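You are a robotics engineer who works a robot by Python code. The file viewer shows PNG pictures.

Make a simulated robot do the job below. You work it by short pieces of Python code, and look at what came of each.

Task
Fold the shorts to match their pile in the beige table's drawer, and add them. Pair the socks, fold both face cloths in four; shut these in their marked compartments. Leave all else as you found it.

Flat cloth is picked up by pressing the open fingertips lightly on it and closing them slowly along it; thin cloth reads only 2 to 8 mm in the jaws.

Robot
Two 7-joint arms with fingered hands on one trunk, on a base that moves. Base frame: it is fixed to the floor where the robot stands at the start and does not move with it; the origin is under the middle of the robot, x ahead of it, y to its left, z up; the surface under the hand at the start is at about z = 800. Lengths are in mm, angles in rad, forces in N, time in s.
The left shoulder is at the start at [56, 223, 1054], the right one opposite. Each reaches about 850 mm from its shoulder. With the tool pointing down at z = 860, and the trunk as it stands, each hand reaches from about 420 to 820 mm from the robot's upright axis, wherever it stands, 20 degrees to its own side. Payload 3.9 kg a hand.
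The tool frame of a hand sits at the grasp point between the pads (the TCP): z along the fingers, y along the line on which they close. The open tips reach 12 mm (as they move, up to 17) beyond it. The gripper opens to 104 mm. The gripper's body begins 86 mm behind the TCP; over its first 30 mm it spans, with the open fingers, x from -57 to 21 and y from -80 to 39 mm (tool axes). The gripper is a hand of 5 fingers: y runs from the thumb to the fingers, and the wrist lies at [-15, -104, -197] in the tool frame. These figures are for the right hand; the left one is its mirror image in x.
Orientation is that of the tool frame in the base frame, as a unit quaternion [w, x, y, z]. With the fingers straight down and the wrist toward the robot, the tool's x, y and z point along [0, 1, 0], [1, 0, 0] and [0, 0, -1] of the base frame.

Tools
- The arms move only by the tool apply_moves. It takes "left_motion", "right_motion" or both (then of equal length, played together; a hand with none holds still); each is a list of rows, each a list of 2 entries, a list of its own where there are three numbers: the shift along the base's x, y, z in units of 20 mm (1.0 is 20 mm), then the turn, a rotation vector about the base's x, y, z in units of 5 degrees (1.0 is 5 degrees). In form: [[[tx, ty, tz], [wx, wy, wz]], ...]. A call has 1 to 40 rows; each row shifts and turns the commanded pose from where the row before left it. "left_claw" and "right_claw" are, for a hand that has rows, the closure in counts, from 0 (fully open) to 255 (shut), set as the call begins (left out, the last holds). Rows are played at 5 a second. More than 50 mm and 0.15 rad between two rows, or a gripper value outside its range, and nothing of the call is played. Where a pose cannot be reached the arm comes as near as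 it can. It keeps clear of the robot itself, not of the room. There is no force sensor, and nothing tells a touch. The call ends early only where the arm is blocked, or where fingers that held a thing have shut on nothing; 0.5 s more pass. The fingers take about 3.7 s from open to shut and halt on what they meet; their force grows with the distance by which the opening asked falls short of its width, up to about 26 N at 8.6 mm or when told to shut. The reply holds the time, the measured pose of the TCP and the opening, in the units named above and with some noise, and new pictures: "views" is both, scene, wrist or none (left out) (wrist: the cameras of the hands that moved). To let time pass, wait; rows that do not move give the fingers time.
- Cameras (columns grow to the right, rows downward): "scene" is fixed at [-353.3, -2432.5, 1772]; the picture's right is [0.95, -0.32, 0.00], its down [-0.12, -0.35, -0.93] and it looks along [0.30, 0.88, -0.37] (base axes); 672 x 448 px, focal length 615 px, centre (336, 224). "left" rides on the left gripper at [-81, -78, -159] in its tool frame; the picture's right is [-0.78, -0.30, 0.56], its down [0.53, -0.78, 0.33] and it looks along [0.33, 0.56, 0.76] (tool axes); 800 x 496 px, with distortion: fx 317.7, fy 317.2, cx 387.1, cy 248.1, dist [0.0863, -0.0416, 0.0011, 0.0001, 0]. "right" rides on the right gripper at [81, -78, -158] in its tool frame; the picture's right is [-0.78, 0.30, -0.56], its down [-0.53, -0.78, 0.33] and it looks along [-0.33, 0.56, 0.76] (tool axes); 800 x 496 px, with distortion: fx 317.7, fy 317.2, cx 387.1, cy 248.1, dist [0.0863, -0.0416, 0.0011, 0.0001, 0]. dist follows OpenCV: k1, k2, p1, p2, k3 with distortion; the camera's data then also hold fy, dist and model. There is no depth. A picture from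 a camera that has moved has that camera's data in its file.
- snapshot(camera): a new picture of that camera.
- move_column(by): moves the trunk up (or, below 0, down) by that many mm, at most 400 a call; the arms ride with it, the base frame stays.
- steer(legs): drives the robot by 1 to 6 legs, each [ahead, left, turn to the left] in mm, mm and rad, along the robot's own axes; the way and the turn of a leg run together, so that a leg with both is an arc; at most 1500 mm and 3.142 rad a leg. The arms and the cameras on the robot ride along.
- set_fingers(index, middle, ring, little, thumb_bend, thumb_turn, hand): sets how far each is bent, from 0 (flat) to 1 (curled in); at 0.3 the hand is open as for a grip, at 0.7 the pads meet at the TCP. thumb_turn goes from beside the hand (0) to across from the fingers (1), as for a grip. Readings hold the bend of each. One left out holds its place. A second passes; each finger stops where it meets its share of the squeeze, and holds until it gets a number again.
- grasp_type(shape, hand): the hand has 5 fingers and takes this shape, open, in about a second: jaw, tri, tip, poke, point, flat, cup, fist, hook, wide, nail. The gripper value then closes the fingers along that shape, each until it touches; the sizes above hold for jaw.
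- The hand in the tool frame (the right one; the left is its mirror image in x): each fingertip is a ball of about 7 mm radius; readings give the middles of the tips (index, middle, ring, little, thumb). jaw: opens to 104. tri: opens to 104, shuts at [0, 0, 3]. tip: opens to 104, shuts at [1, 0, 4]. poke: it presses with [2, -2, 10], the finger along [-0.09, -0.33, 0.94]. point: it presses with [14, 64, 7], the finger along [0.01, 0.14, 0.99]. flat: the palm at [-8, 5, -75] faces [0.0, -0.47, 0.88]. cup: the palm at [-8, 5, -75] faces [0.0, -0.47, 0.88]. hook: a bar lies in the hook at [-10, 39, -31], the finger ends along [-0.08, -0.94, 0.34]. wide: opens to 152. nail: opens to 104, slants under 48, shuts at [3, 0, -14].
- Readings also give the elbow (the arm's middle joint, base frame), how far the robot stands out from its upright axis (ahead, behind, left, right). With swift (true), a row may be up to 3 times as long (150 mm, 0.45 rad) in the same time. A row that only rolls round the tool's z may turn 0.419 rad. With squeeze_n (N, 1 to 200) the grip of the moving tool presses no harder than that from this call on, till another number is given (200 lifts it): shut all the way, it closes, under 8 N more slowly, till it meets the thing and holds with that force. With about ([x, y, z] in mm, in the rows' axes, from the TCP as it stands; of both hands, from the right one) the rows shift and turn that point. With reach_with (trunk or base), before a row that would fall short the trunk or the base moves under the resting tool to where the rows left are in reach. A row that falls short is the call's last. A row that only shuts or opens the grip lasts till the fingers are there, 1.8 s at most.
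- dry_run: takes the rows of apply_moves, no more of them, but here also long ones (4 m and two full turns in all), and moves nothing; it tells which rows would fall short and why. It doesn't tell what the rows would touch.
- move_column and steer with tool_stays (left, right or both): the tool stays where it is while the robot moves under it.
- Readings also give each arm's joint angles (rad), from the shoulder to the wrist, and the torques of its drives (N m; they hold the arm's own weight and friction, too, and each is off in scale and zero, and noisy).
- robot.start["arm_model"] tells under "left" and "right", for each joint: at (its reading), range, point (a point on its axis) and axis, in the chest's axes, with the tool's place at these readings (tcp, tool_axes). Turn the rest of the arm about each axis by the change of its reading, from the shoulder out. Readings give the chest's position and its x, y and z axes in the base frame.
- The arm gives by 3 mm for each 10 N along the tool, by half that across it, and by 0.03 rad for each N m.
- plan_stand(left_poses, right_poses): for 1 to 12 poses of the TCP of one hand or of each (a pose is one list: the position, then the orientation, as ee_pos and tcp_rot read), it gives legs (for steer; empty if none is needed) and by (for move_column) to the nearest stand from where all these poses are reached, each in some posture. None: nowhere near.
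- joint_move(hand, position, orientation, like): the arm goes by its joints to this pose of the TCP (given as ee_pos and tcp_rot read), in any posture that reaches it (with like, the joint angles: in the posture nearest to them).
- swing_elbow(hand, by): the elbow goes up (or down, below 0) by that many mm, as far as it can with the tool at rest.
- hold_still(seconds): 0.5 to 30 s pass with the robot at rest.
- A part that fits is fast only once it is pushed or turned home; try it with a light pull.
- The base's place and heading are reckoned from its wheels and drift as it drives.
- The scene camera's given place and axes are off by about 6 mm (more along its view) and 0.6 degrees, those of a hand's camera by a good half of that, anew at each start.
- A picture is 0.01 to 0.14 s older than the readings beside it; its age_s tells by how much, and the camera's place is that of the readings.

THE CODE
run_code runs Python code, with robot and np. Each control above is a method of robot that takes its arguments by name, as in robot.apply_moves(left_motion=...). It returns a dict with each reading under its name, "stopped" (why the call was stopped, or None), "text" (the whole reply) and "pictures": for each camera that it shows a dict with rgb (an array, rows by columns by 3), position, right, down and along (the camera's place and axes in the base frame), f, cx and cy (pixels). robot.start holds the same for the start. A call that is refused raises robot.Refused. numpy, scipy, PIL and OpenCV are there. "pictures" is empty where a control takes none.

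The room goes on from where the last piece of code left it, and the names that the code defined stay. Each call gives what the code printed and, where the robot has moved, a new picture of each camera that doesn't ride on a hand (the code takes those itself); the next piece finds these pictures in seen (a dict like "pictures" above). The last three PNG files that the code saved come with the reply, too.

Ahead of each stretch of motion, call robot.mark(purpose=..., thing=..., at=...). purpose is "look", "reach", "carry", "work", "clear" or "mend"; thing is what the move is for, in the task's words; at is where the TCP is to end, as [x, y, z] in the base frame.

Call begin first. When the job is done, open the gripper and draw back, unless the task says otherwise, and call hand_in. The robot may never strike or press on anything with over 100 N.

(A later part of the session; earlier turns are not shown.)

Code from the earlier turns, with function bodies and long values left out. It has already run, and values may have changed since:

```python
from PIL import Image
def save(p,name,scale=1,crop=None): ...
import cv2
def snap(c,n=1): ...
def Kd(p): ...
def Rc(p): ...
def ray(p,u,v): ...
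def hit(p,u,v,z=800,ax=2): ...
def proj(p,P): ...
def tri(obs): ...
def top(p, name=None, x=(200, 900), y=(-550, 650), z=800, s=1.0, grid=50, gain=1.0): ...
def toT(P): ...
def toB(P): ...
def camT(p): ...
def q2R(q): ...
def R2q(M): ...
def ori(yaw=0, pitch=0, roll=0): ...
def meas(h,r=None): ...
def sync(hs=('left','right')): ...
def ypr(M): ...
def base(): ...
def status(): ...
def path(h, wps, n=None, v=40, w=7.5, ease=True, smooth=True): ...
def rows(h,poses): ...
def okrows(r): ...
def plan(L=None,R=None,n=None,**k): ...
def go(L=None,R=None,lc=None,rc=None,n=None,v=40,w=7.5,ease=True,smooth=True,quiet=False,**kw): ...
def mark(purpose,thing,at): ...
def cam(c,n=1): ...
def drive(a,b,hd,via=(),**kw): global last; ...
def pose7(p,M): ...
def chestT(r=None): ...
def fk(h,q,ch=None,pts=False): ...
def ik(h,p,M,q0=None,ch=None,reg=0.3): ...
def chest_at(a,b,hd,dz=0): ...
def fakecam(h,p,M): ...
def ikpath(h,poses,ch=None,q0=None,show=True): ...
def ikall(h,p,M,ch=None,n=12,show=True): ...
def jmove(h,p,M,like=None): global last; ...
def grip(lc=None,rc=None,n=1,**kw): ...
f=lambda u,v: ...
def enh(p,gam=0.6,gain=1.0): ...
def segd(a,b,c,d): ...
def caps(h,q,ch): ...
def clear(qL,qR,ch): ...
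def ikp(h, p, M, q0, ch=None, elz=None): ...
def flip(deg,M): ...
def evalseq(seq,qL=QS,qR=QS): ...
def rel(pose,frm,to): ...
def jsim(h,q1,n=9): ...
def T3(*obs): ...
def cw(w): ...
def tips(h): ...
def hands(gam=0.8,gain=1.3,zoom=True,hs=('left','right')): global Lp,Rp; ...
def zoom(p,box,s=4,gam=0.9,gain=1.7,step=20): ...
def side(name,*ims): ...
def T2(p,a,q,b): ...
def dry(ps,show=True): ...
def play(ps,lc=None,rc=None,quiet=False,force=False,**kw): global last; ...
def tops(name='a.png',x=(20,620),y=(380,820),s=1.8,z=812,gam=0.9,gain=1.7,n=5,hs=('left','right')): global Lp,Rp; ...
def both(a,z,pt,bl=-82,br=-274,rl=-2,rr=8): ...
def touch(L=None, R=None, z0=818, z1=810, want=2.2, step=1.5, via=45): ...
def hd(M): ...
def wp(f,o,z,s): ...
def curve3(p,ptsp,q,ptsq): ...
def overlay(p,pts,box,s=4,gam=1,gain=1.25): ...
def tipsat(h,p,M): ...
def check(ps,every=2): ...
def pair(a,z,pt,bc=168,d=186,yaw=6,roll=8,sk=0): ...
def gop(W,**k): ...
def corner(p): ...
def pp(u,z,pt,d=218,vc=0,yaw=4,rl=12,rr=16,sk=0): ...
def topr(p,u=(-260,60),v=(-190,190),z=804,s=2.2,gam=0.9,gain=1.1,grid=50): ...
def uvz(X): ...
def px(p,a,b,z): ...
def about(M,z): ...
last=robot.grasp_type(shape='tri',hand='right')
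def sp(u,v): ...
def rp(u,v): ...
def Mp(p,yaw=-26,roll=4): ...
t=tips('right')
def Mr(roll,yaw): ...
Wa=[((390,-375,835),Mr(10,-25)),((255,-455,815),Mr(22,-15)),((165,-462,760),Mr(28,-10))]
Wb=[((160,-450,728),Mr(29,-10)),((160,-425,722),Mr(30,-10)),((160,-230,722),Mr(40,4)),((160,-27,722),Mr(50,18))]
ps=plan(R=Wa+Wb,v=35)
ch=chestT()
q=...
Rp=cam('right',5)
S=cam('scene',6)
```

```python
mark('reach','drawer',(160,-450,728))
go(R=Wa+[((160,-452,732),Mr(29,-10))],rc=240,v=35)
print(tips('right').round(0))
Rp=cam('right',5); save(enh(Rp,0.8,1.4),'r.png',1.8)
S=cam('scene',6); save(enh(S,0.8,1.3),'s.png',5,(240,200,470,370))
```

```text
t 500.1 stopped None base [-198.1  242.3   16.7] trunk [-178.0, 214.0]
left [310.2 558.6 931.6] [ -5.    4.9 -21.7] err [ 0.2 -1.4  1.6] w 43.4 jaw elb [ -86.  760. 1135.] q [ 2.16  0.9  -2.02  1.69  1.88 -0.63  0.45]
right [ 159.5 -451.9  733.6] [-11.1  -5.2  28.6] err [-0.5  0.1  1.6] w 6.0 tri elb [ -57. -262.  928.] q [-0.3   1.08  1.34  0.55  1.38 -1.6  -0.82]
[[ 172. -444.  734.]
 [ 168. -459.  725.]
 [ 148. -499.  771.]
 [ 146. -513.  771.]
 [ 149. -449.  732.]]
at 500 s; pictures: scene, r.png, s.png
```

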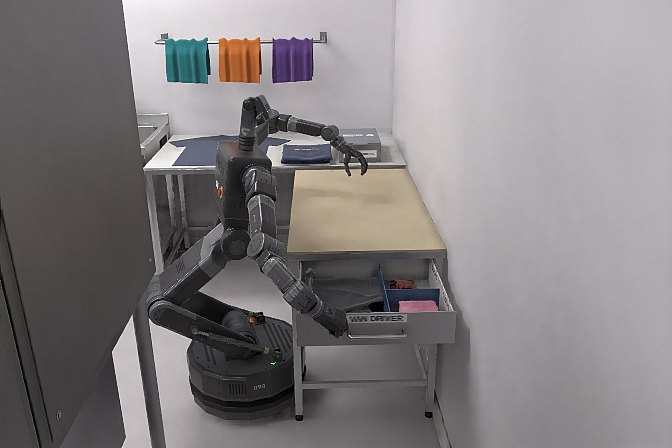

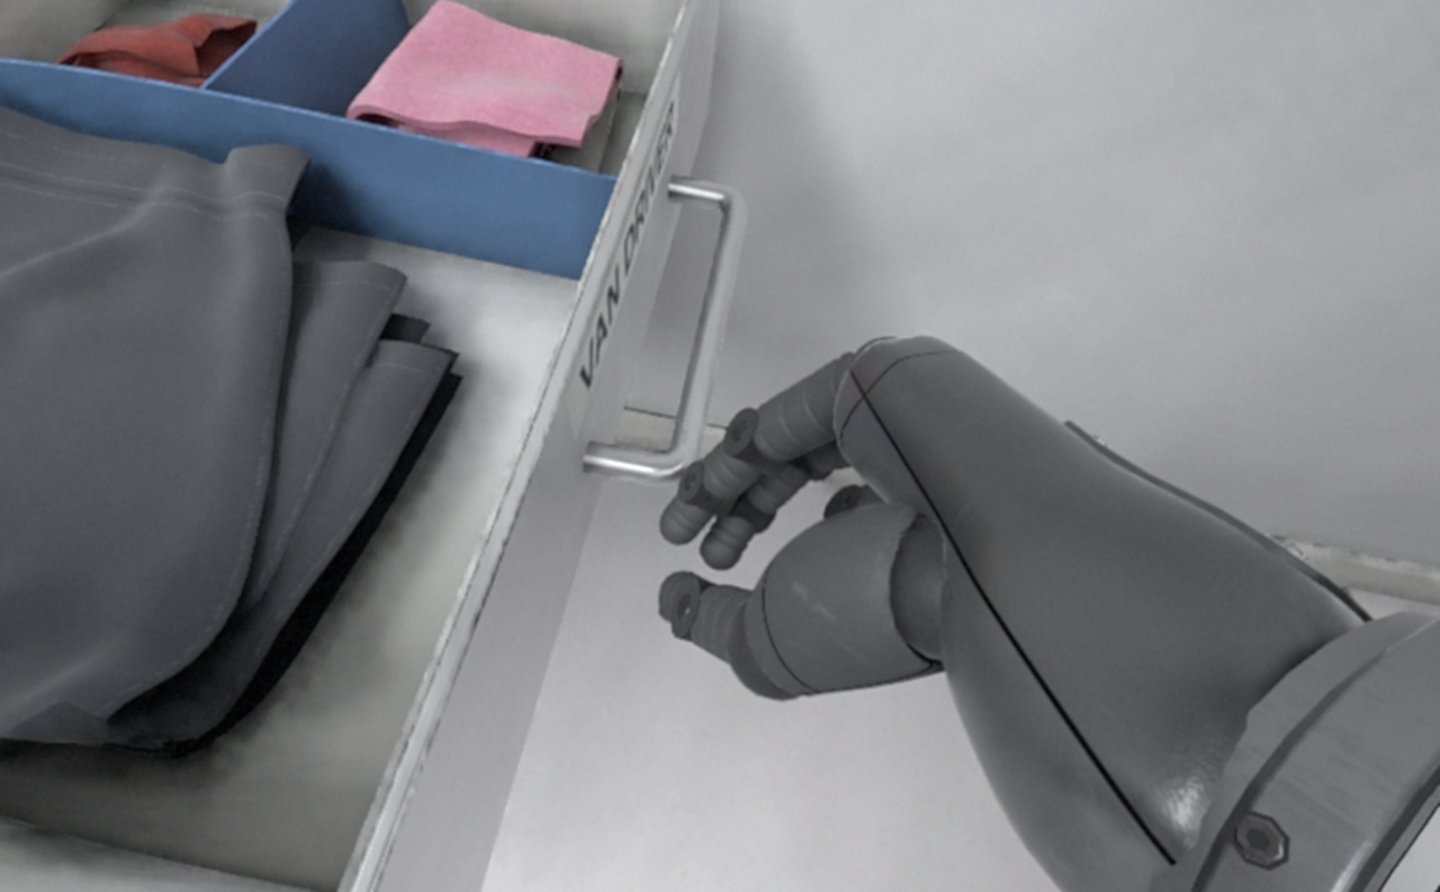

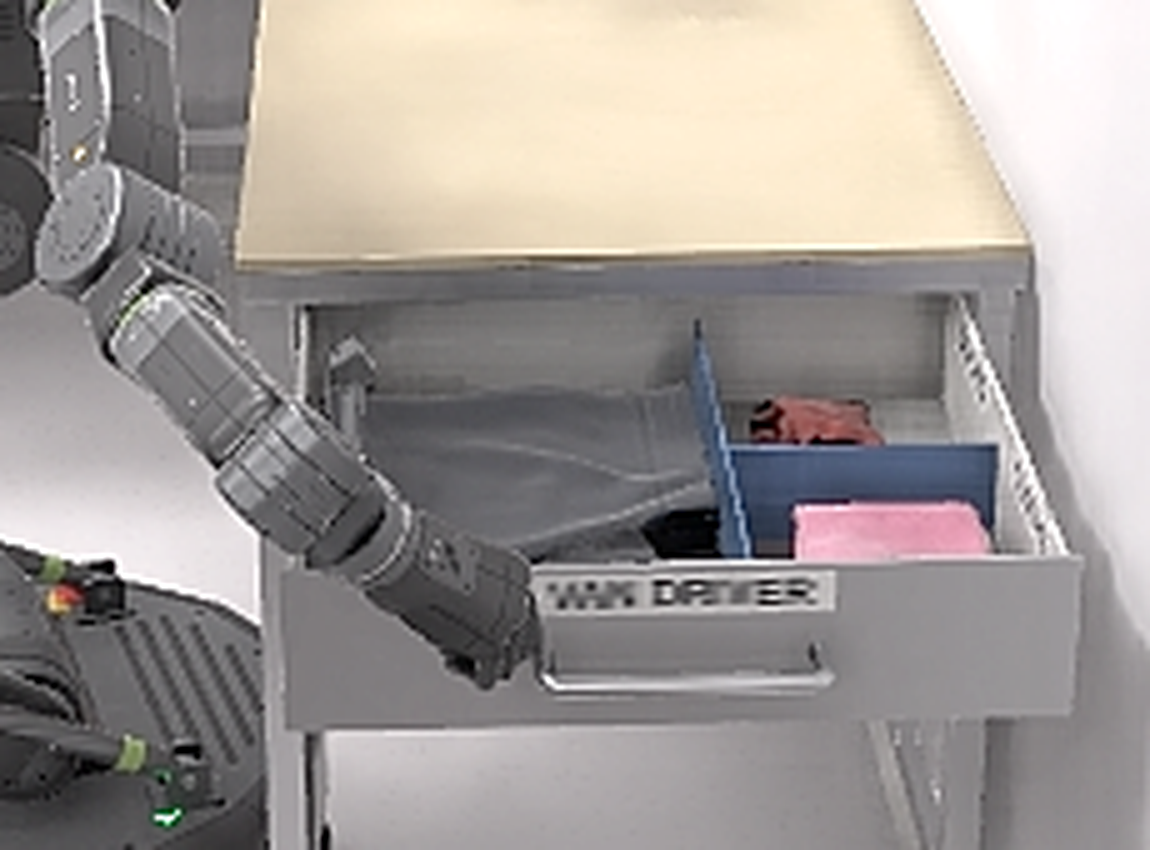

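```python
r=lambda u,v:(u/1.8,v/1.8); s5=lambda u,v:(240+u/5,200+v/5)
print('near post base',T2(S,s5(543,648),Rp,r(586,457)))
print('far post base',T2(S,s5(813,648),Rp,r(669,186)))
for uv in [(670,60),(560,378),(480,608),(385,880)]:
    print('top outer',hit(Rp,*r(*uv),762).round(0))
for uv in [(590,500),(540,700),(495,860)]:
    print('bottom outer',hit(Rp,*r(*uv),615).round(0))
print('scene table edge',hit(S,*s5(240,258),800).round(0),hit(S,*s5(1028,245),800).round(0))
print('scene front top',hit(S,*s5(1080,558),762).round(0),hit(S,*s5(600,565),762).round(0))
top(enh(Rp,0.8,1.4),'a.png',x=(0,600),y=(-500,0),z=700,s=1.6)
```

```text
near post base (array([ 209.1, -400.8,  695.1]), np.float64(2.8))
far post base (array([ 388.8, -405.1,  695.6]), np.float64(1.2))
top outer [ 391. -402.  762.]
top outer [ 200. -400.  762.]
top outer [ 125. -400.  762.]
top outer [  70. -401.  762.]
bottom outer [ 220. -394.  615.]
bottom outer [ 117. -397.  615.]
bottom outer [  57. -397.  615.]
scene table edge [  4.  -4. 800.] [607.  -5. 800.]
scene front top [ 559. -412.  762.] [ 247. -408.  762.]
at 500 s; pictures: a.png
```

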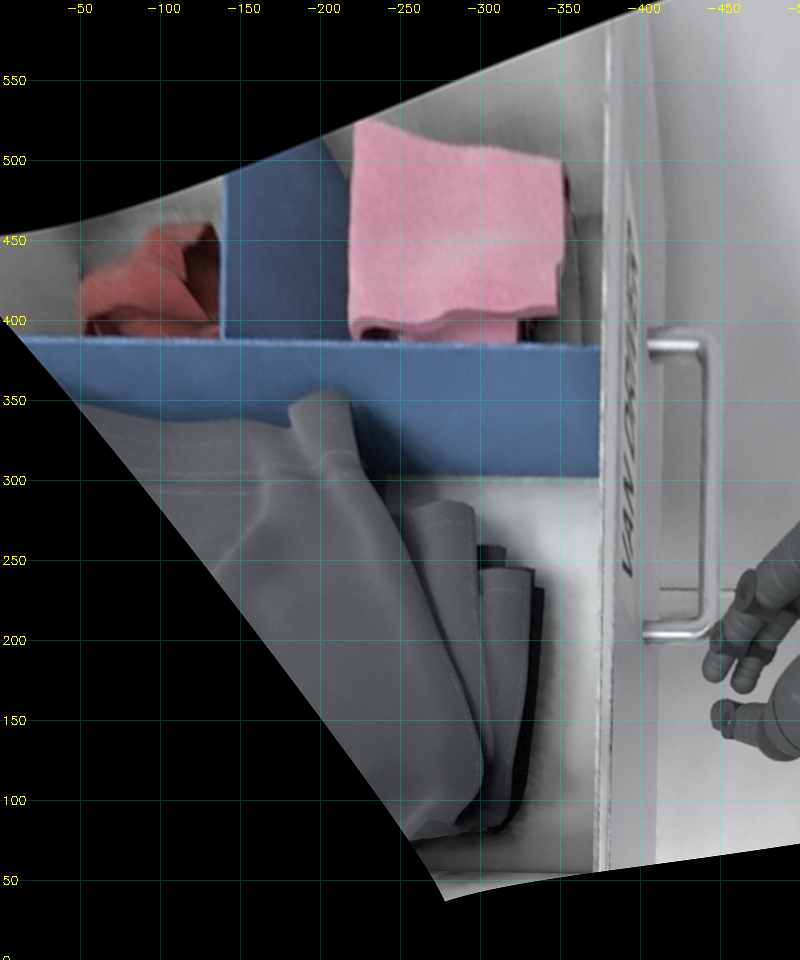

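```python
mark('work','drawer',(165,-18,720))
go(R=[((160,-425,722),Mr(30,-10)),((161,-400,721),Mr(31,-8)),((163,-220,720),Mr(38,10))],v=22)
print(tips('right').round(0)); print(last['right_joint torques'] if 'right_joint torques' in last else [k for k in last if 'torq' in k])
Rp=cam('right',3); save(enh(Rp,0.8,1.4),'r.png',1.5)
```

```text
t 503.2 stopped None base [-198.1  242.3   16.7] trunk [-178.0, 214.0]
left [310.2 558.4 931.6] [ -5.    4.9 -21.7] err [ 0.2 -1.6  1.6] w 43.4 jaw elb [ -85.  761. 1135.] q [ 2.16  0.9  -2.02  1.69  1.88 -0.63  0.45]
right [ 161.8 -220.3  723. ] [12.8  7.8 37.3] err [-1.2 -0.3  3. ] w 6.5 tri elb [-139. -150.  791.] q [-0.24  0.48  1.25  1.57  1.54 -1.72 -0.51]
[[ 171. -209.  727.]
 [ 173. -223.  716.]
 [ 159. -275.  751.]
 [ 161. -288.  749.]
 [ 151. -220.  719.]]
[0.16, 11.22, 1.86, 4.78, 1.22, -0.22, 0.08]
at 503 s; pictures: scene, r.png
```

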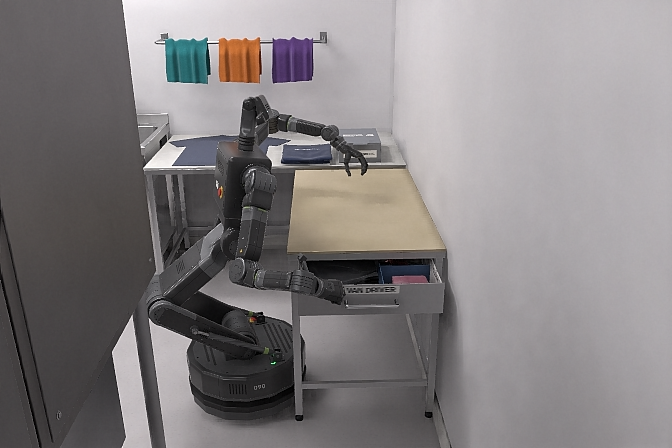

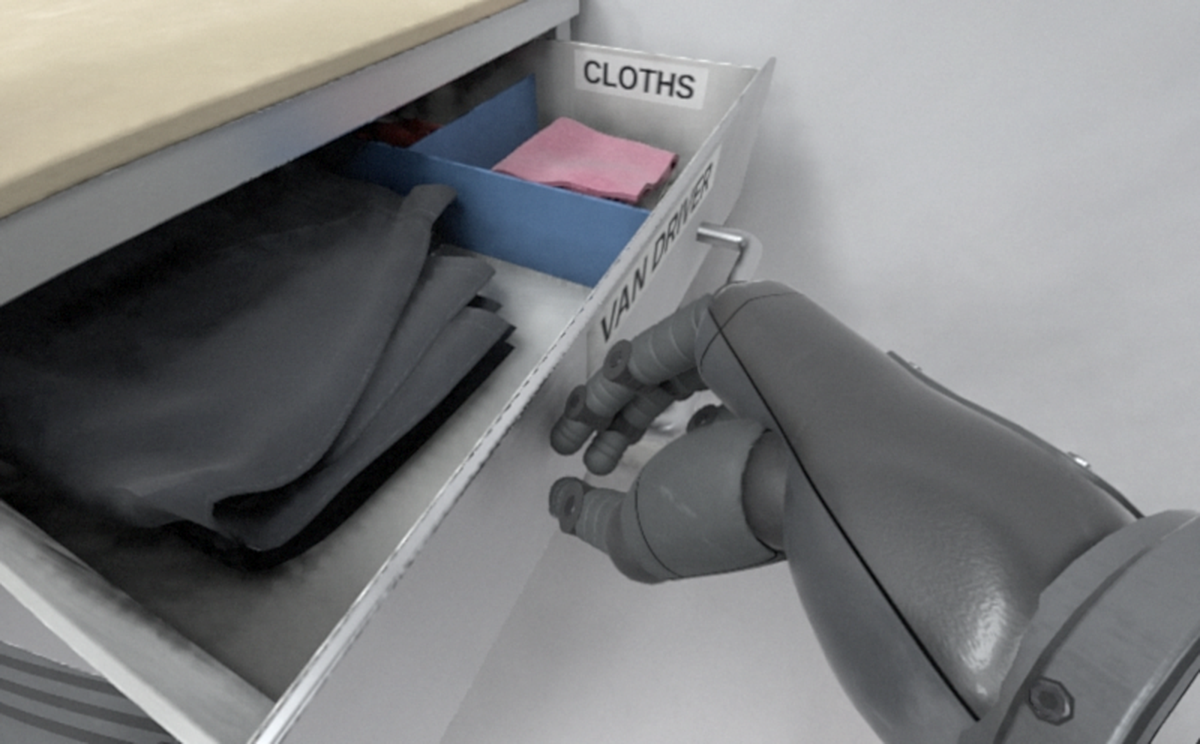

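```python
go(R=[((165,-38,720),Mr(44,24))],v=22)
print(tips('right').round(0), last['right_joint torques'])
Rp=cam('right',4); save(enh(Rp,0.8,1.4),'r.png',1.8)
S=cam('scene',6); save(enh(S,0.8,1.3),'s.png',5,(240,200,470,370))
```

```text
t 505.6 stopped None base [-198.1  242.3   16.7] trunk [-178.0, 214.0]
left [309.8 559.2 931.6] [ -5.    5.  -21.8] err [-0.2 -0.8  1.6] w 43.4 jaw elb [ -85.  761. 1135.] q [ 2.16  0.9  -2.02  1.69  1.88 -0.63  0.45]
right [164.2 -38.4 723.3] [31.8 21.7 39.4] err [-0.8 -0.4  3.3] w 6.8 tri elb [-190.  -80.  767.] q [-0.31  0.22  0.95  1.99  1.64 -1.49 -0.49]
[[ 170.  -27.  728.]
 [ 177.  -39.  718.]
 [ 168.  -95.  745.]
 [ 172. -108.  742.]
 [ 155.  -39.  718.]] [-0.87, 5.65, 1.0, 5.02, 1.15, 0.13, 0.02]
at 506 s; pictures: scene, r.png, s.png
```

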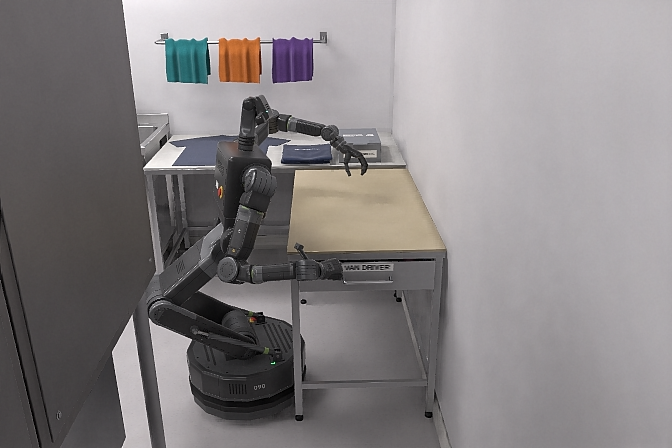

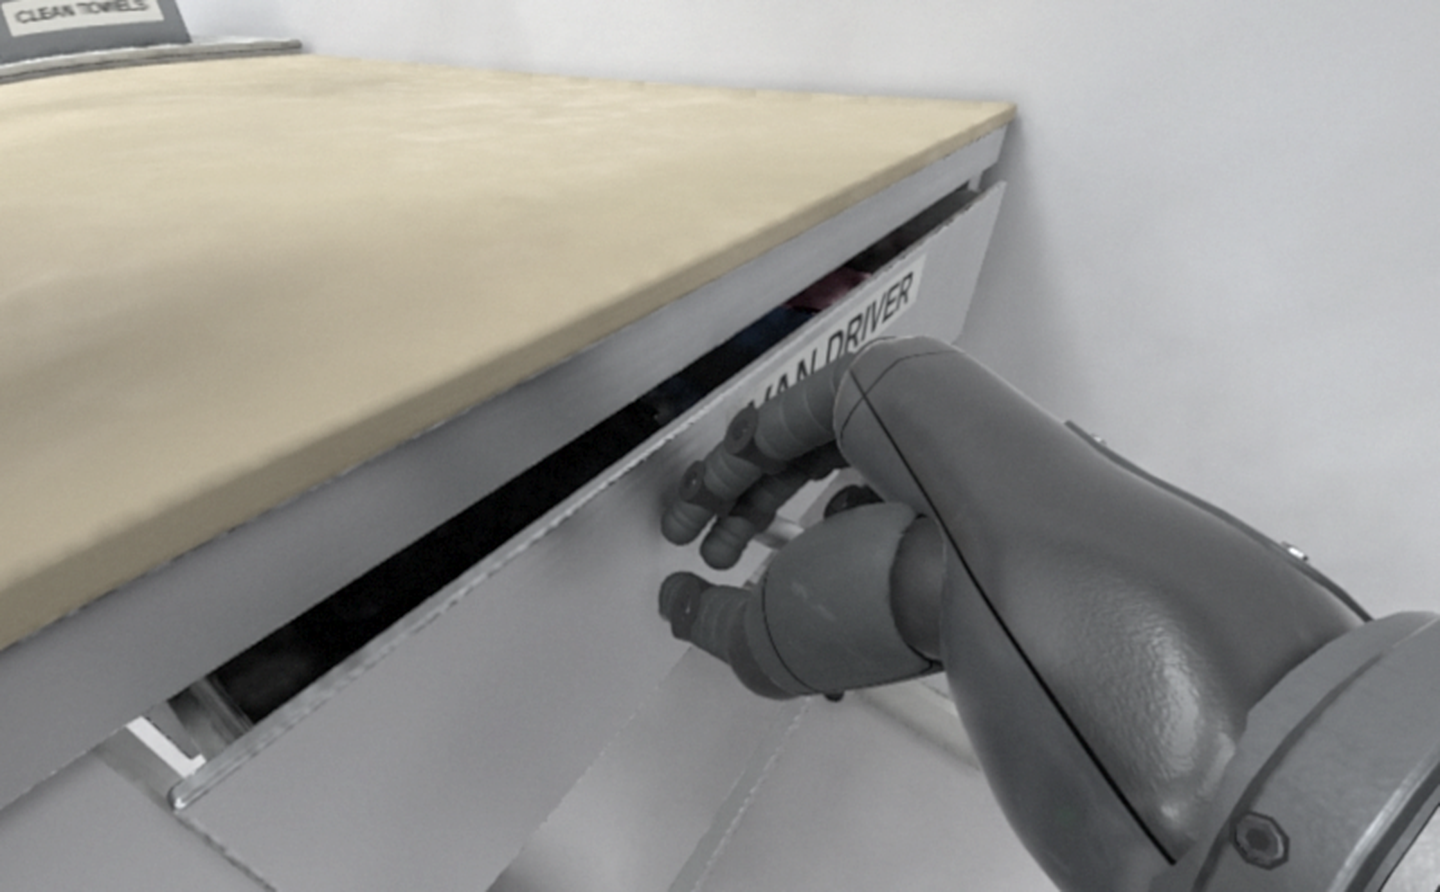

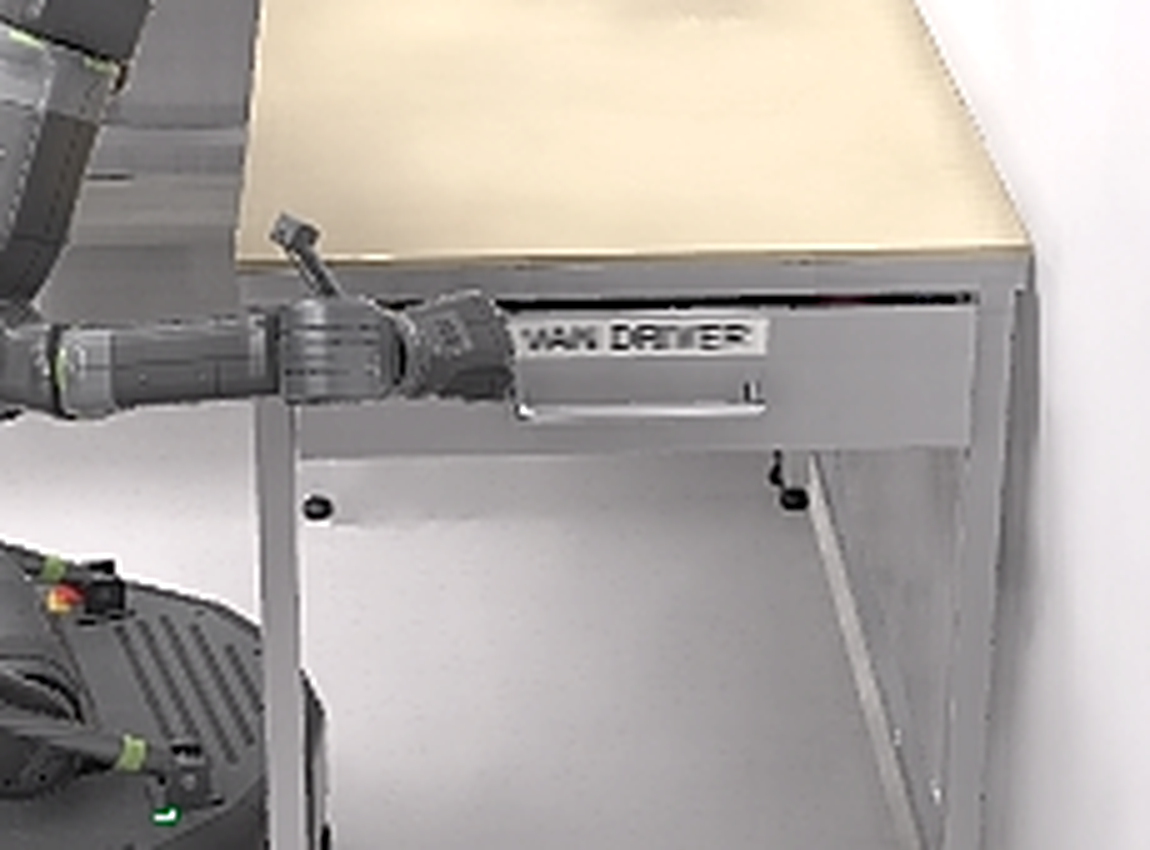

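```python
M=Mr(44,24)
b=-21
go(R=[((165,b,720),M)],v=7,quiet=True)
for i in range(6):
    t=tips('right'); lag=b+11.3-t[0][1]
    print(b,meas('right')[0].round(1),t[0].round(1),round(lag,1),last['right_joint torques'])
    if lag>2.0: break
    b+=4
    go(R=[((165,b,720),M)],n=1,quiet=True)
Rp=cam('right',4); save(enh(Rp,0.8,1.4),'r.png',1.8)
S=cam('scene',6); save(enh(S,0.8,1.3),'s.png',5,(240,200,470,370))
```

```text
-21 [165.1 -23.9 723.6] [171.3 -12.7 728.5] 3.0 [-0.68, 4.19, -1.49, 5.48, 1.38, -0.75, 0.14]
at 507 s; pictures: scene, r.png, s.png
```

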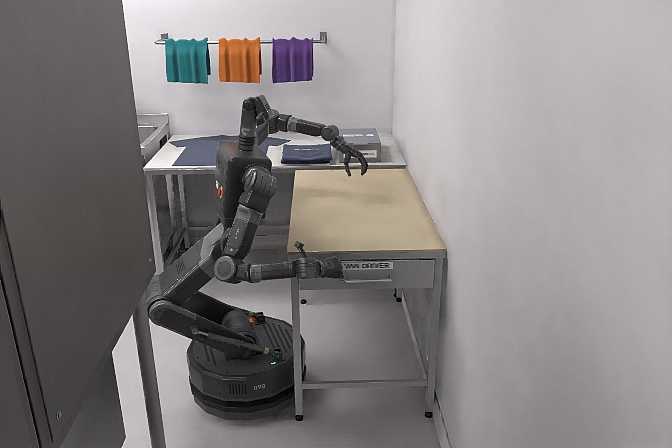

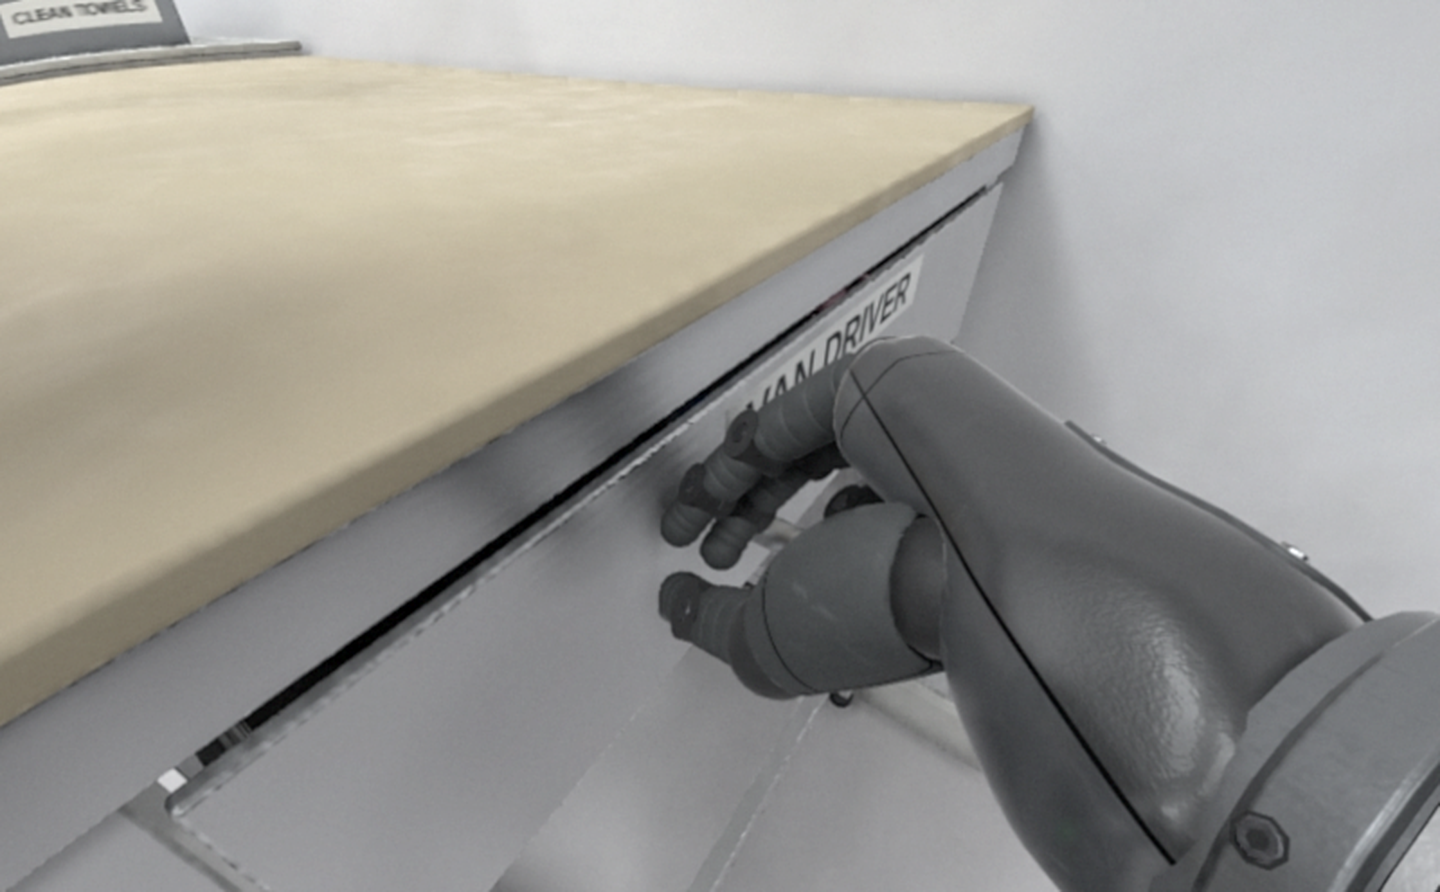

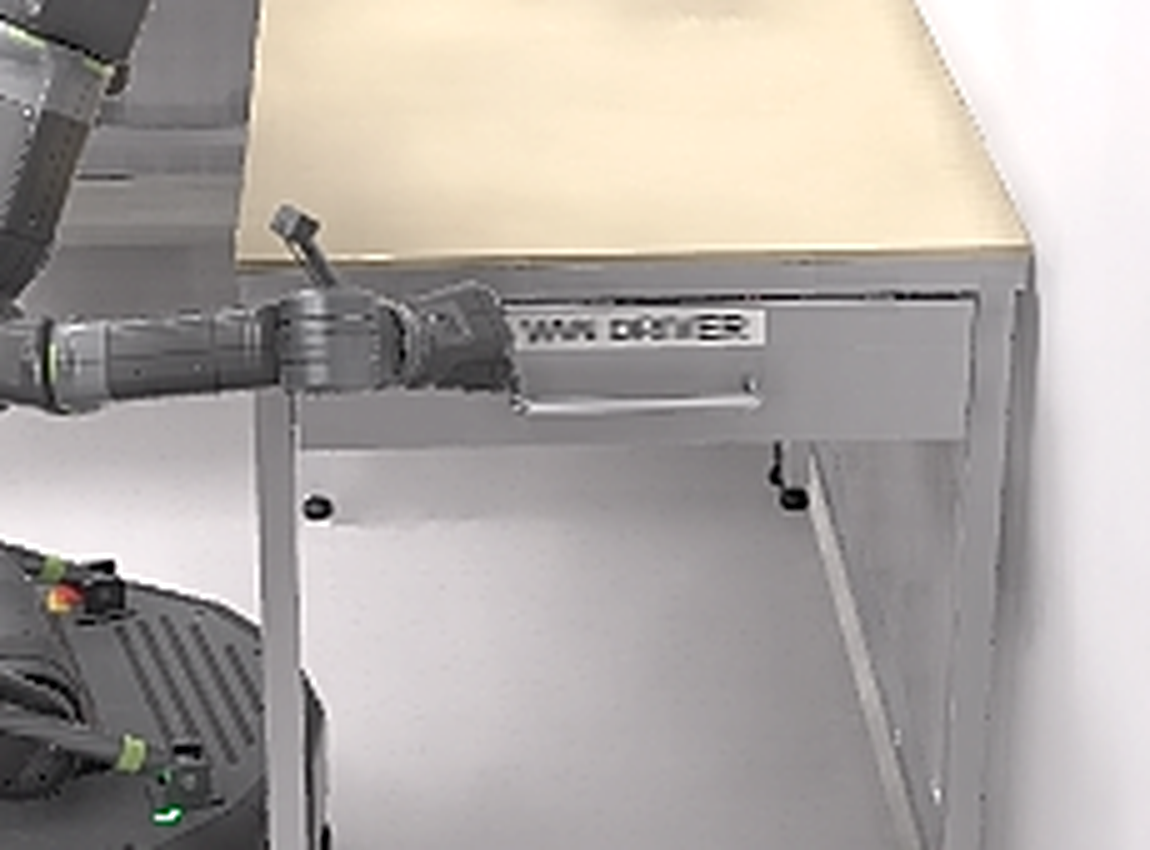

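```python
S0=robot.start['pictures']['scene']
S=cam('scene',8)
def crop(p,box,s):
    im=np.asarray(p['rgb']).astype(np.float32)[box[1]:box[3],box[0]:box[2]]
    im=(im-im.mean())/im.std()*45+128
    return cv2.resize(np.clip(im,0,255).astype(np.uint8),None,fx=s,fy=s,interpolation=cv2.INTER_CUBIC)
box=(340,240,452,300)
Image.fromarray(np.vstack([crop(S0,box,9),crop(S,box,9)])).save('s.png')
g=lambda p:cv2.cvtColor(np.asarray(p['rgb']).astype(np.uint8),cv2.COLOR_RGB2GRAY).astype(np.float32)
def shift(box):
    A=g(S0)[box[1]:box[3],box[0]:box[2]]; best=[]
    G=g(S)
    for dy in np.arange(-3,3.01,0.1):
        for dx in np.arange(-2,2.01,0.1):
            B=cv2.getRectSubPix(G,(box[2]-box[0],box[3]-box[1]),((box[0]+box[2]-1)/2+dx,(box[1]+box[3]-1)/2+dy))
            best.append((np.corrcoef(A.ravel(),B.ravel())[0,1],round(dx,1),round(dy,1)))
    return max(best)
print('label',shift((348,262,396,272)),'handle',shift((360,274,398,286)),'table corner',shift((425,240,452,256)))
print('px per 10mm',proj(S,np.array([[300,-15,730.]]))-proj(S,np.array([[300,-5,730.]])))
```

```text
label (np.float64(0.9918017236870744), np.float64(0.0), np.float64(0.0)) handle (np.float64(0.9949287140735557), np.float64(0.0), np.float64(0.0)) table corner (np.float64(0.678843418916927), np.float64(0.1), np.float64(-0.2))
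px per 10mm [[0.2239958  1.14091384]]
at 507 s; pictures: s.png
```

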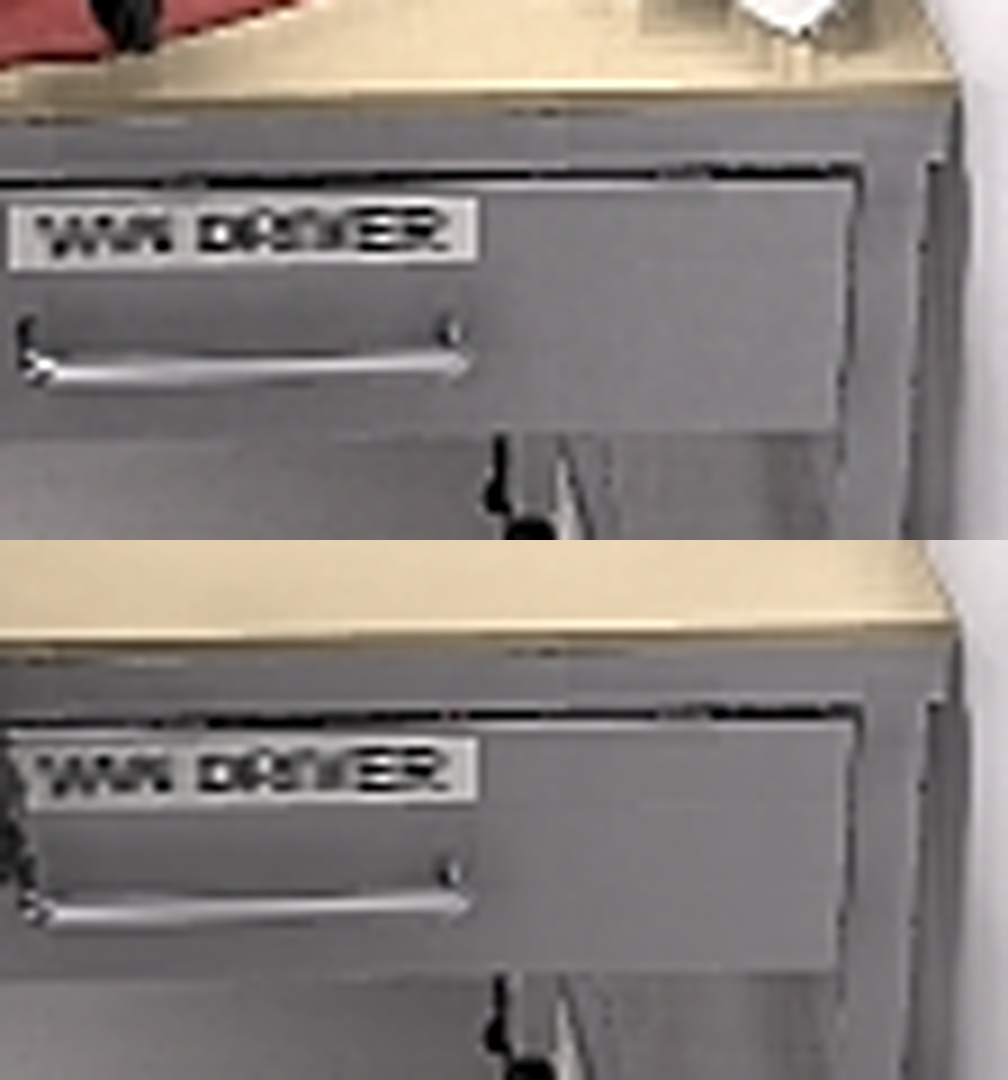

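```python
mark('clear','drawer',(160,-190,800))
go(R=[((163,-75,728),Mr(42,22)),((160,-190,800),Mr(30,12))],rc=0,v=25)
print(tips('right').round(0))
S=cam('scene',8)
A=np.asarray(S0['rgb']).astype(np.uint8); B=np.asarray(S['rgb']).astype(np.uint8)
Image.fromarray(np.vstack([cv2.resize(x[20:440,120:480],None,fx=2.2,fy=2.2,interpolation=cv2.INTER_CUBIC) for x in (A,B)]).reshape(2,-1,792,3).transpose(1,0,2,3).reshape(-1,1584,3)).save('s.png')
print('label',shift((348,262,396,272)),'handle',shift((360,274,398,286)))
hands(zoom=False)
```

```text
t 509.8 stopped None base [-198.1  242.3   16.7] trunk [-178.0, 214.0]
left [309.9 558.8 931.6] [ -5.    4.9 -21.7] err [-0.1 -1.2  1.6] w 43.4 jaw elb [ -85.  761. 1135.] q [ 2.16  0.9  -2.02  1.69  1.88 -0.63  0.45]
right [ 159.6 -189.9  801.3] [14.2  6.8 29.6] err [-0.4  0.1  1.3] w 95.7 tri elb [-187. -189.  841.] q [-0.51  0.56  1.27  1.89  1.7  -1.54 -0.3 ]
[[ 216. -170.  809.]
 [ 219. -184.  799.]
 [ 158. -240.  836.]
 [ 161. -254.  836.]
 [ 102. -201.  795.]]
label (np.float64(0.9125093900110953), np.float64(0.0), np.float64(0.0)) handle (np.float64(0.995672296229326), np.float64(0.0), np.float64(0.0))
at 513 s; pictures: scene, s.png, l.png, r.png
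```

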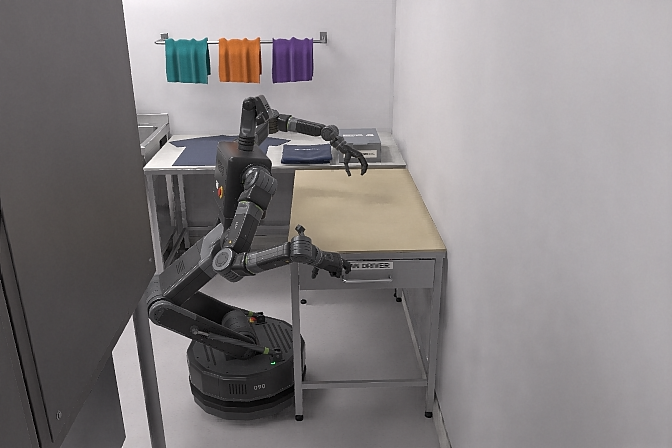

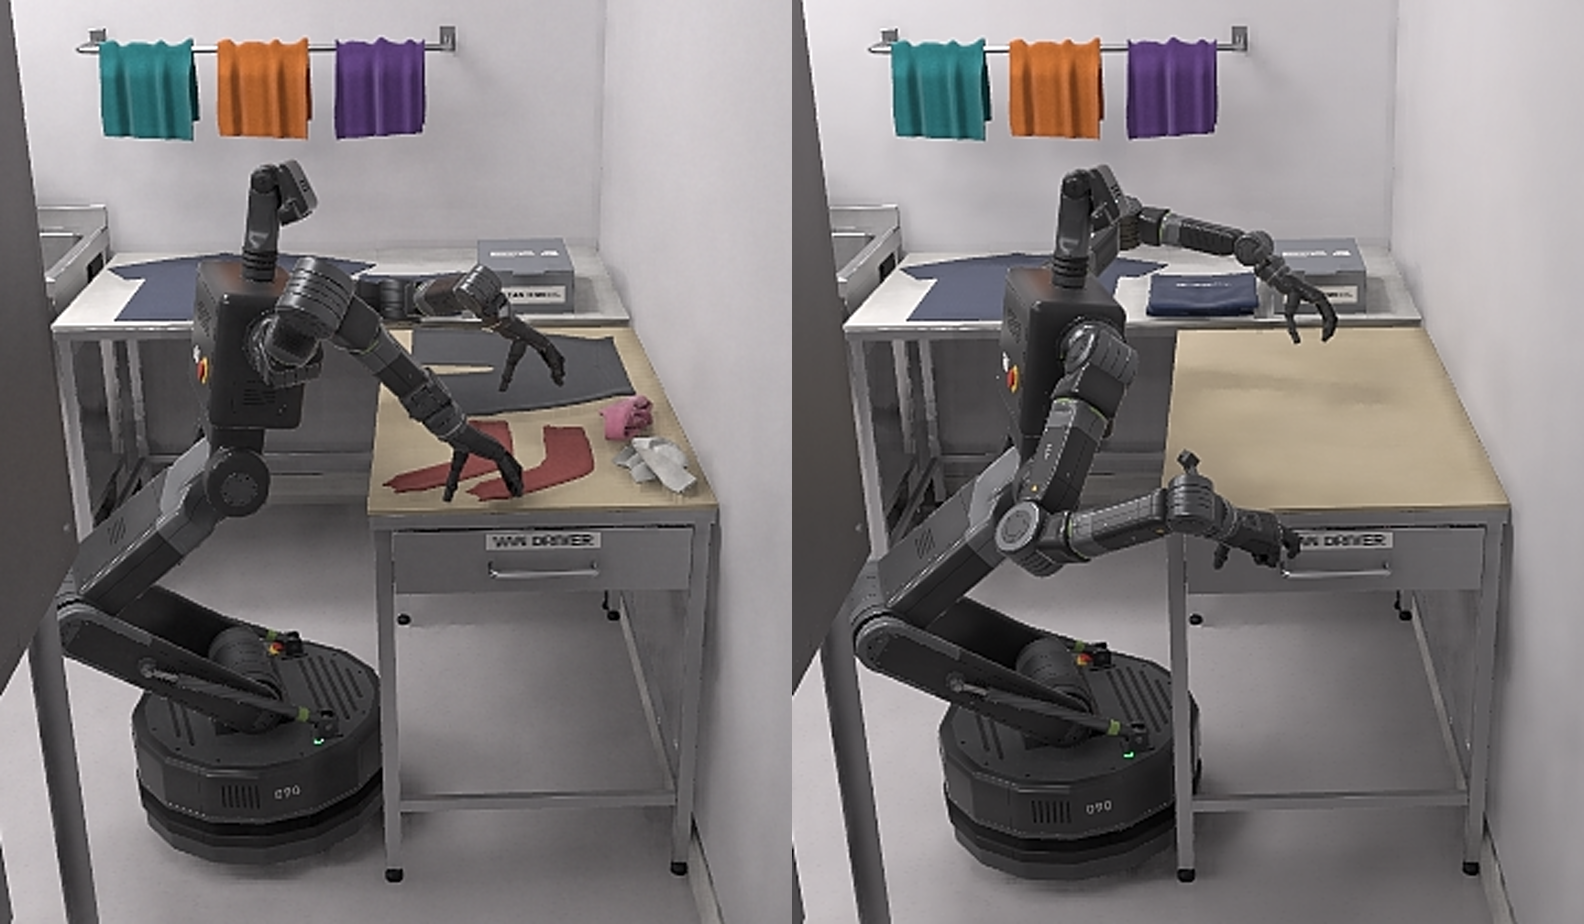

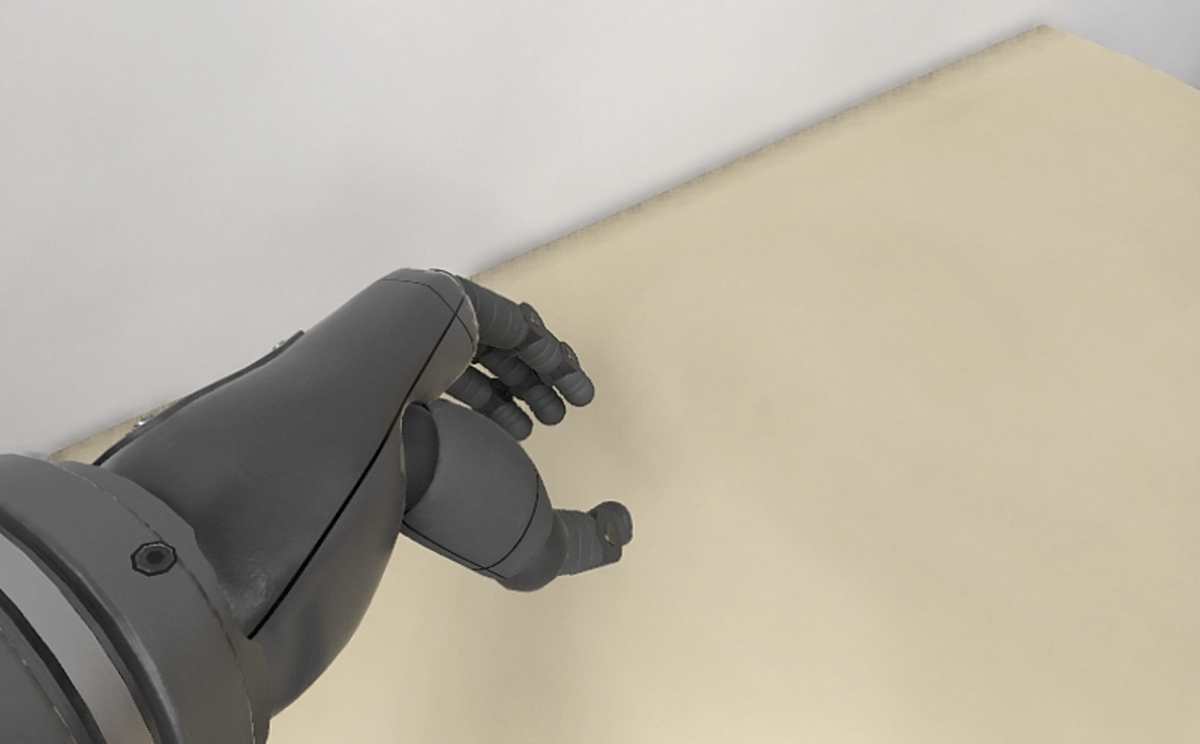

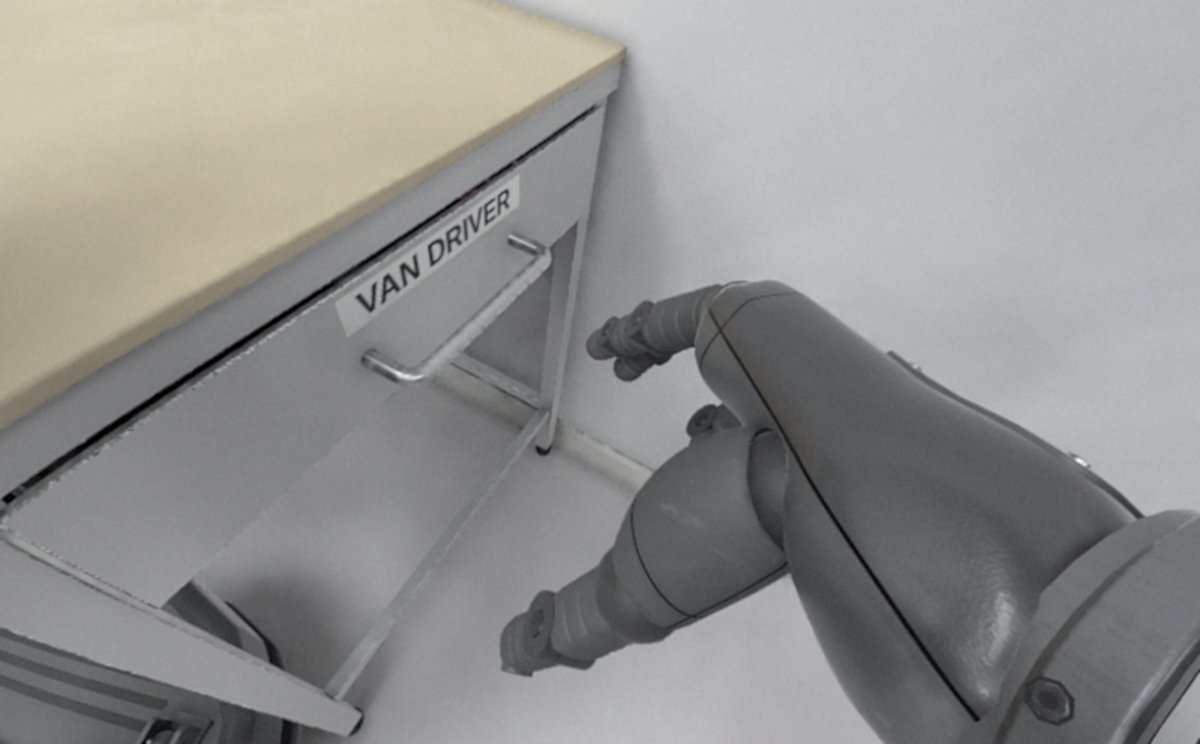

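Request:
hand_in()

```text
Handed in.
```

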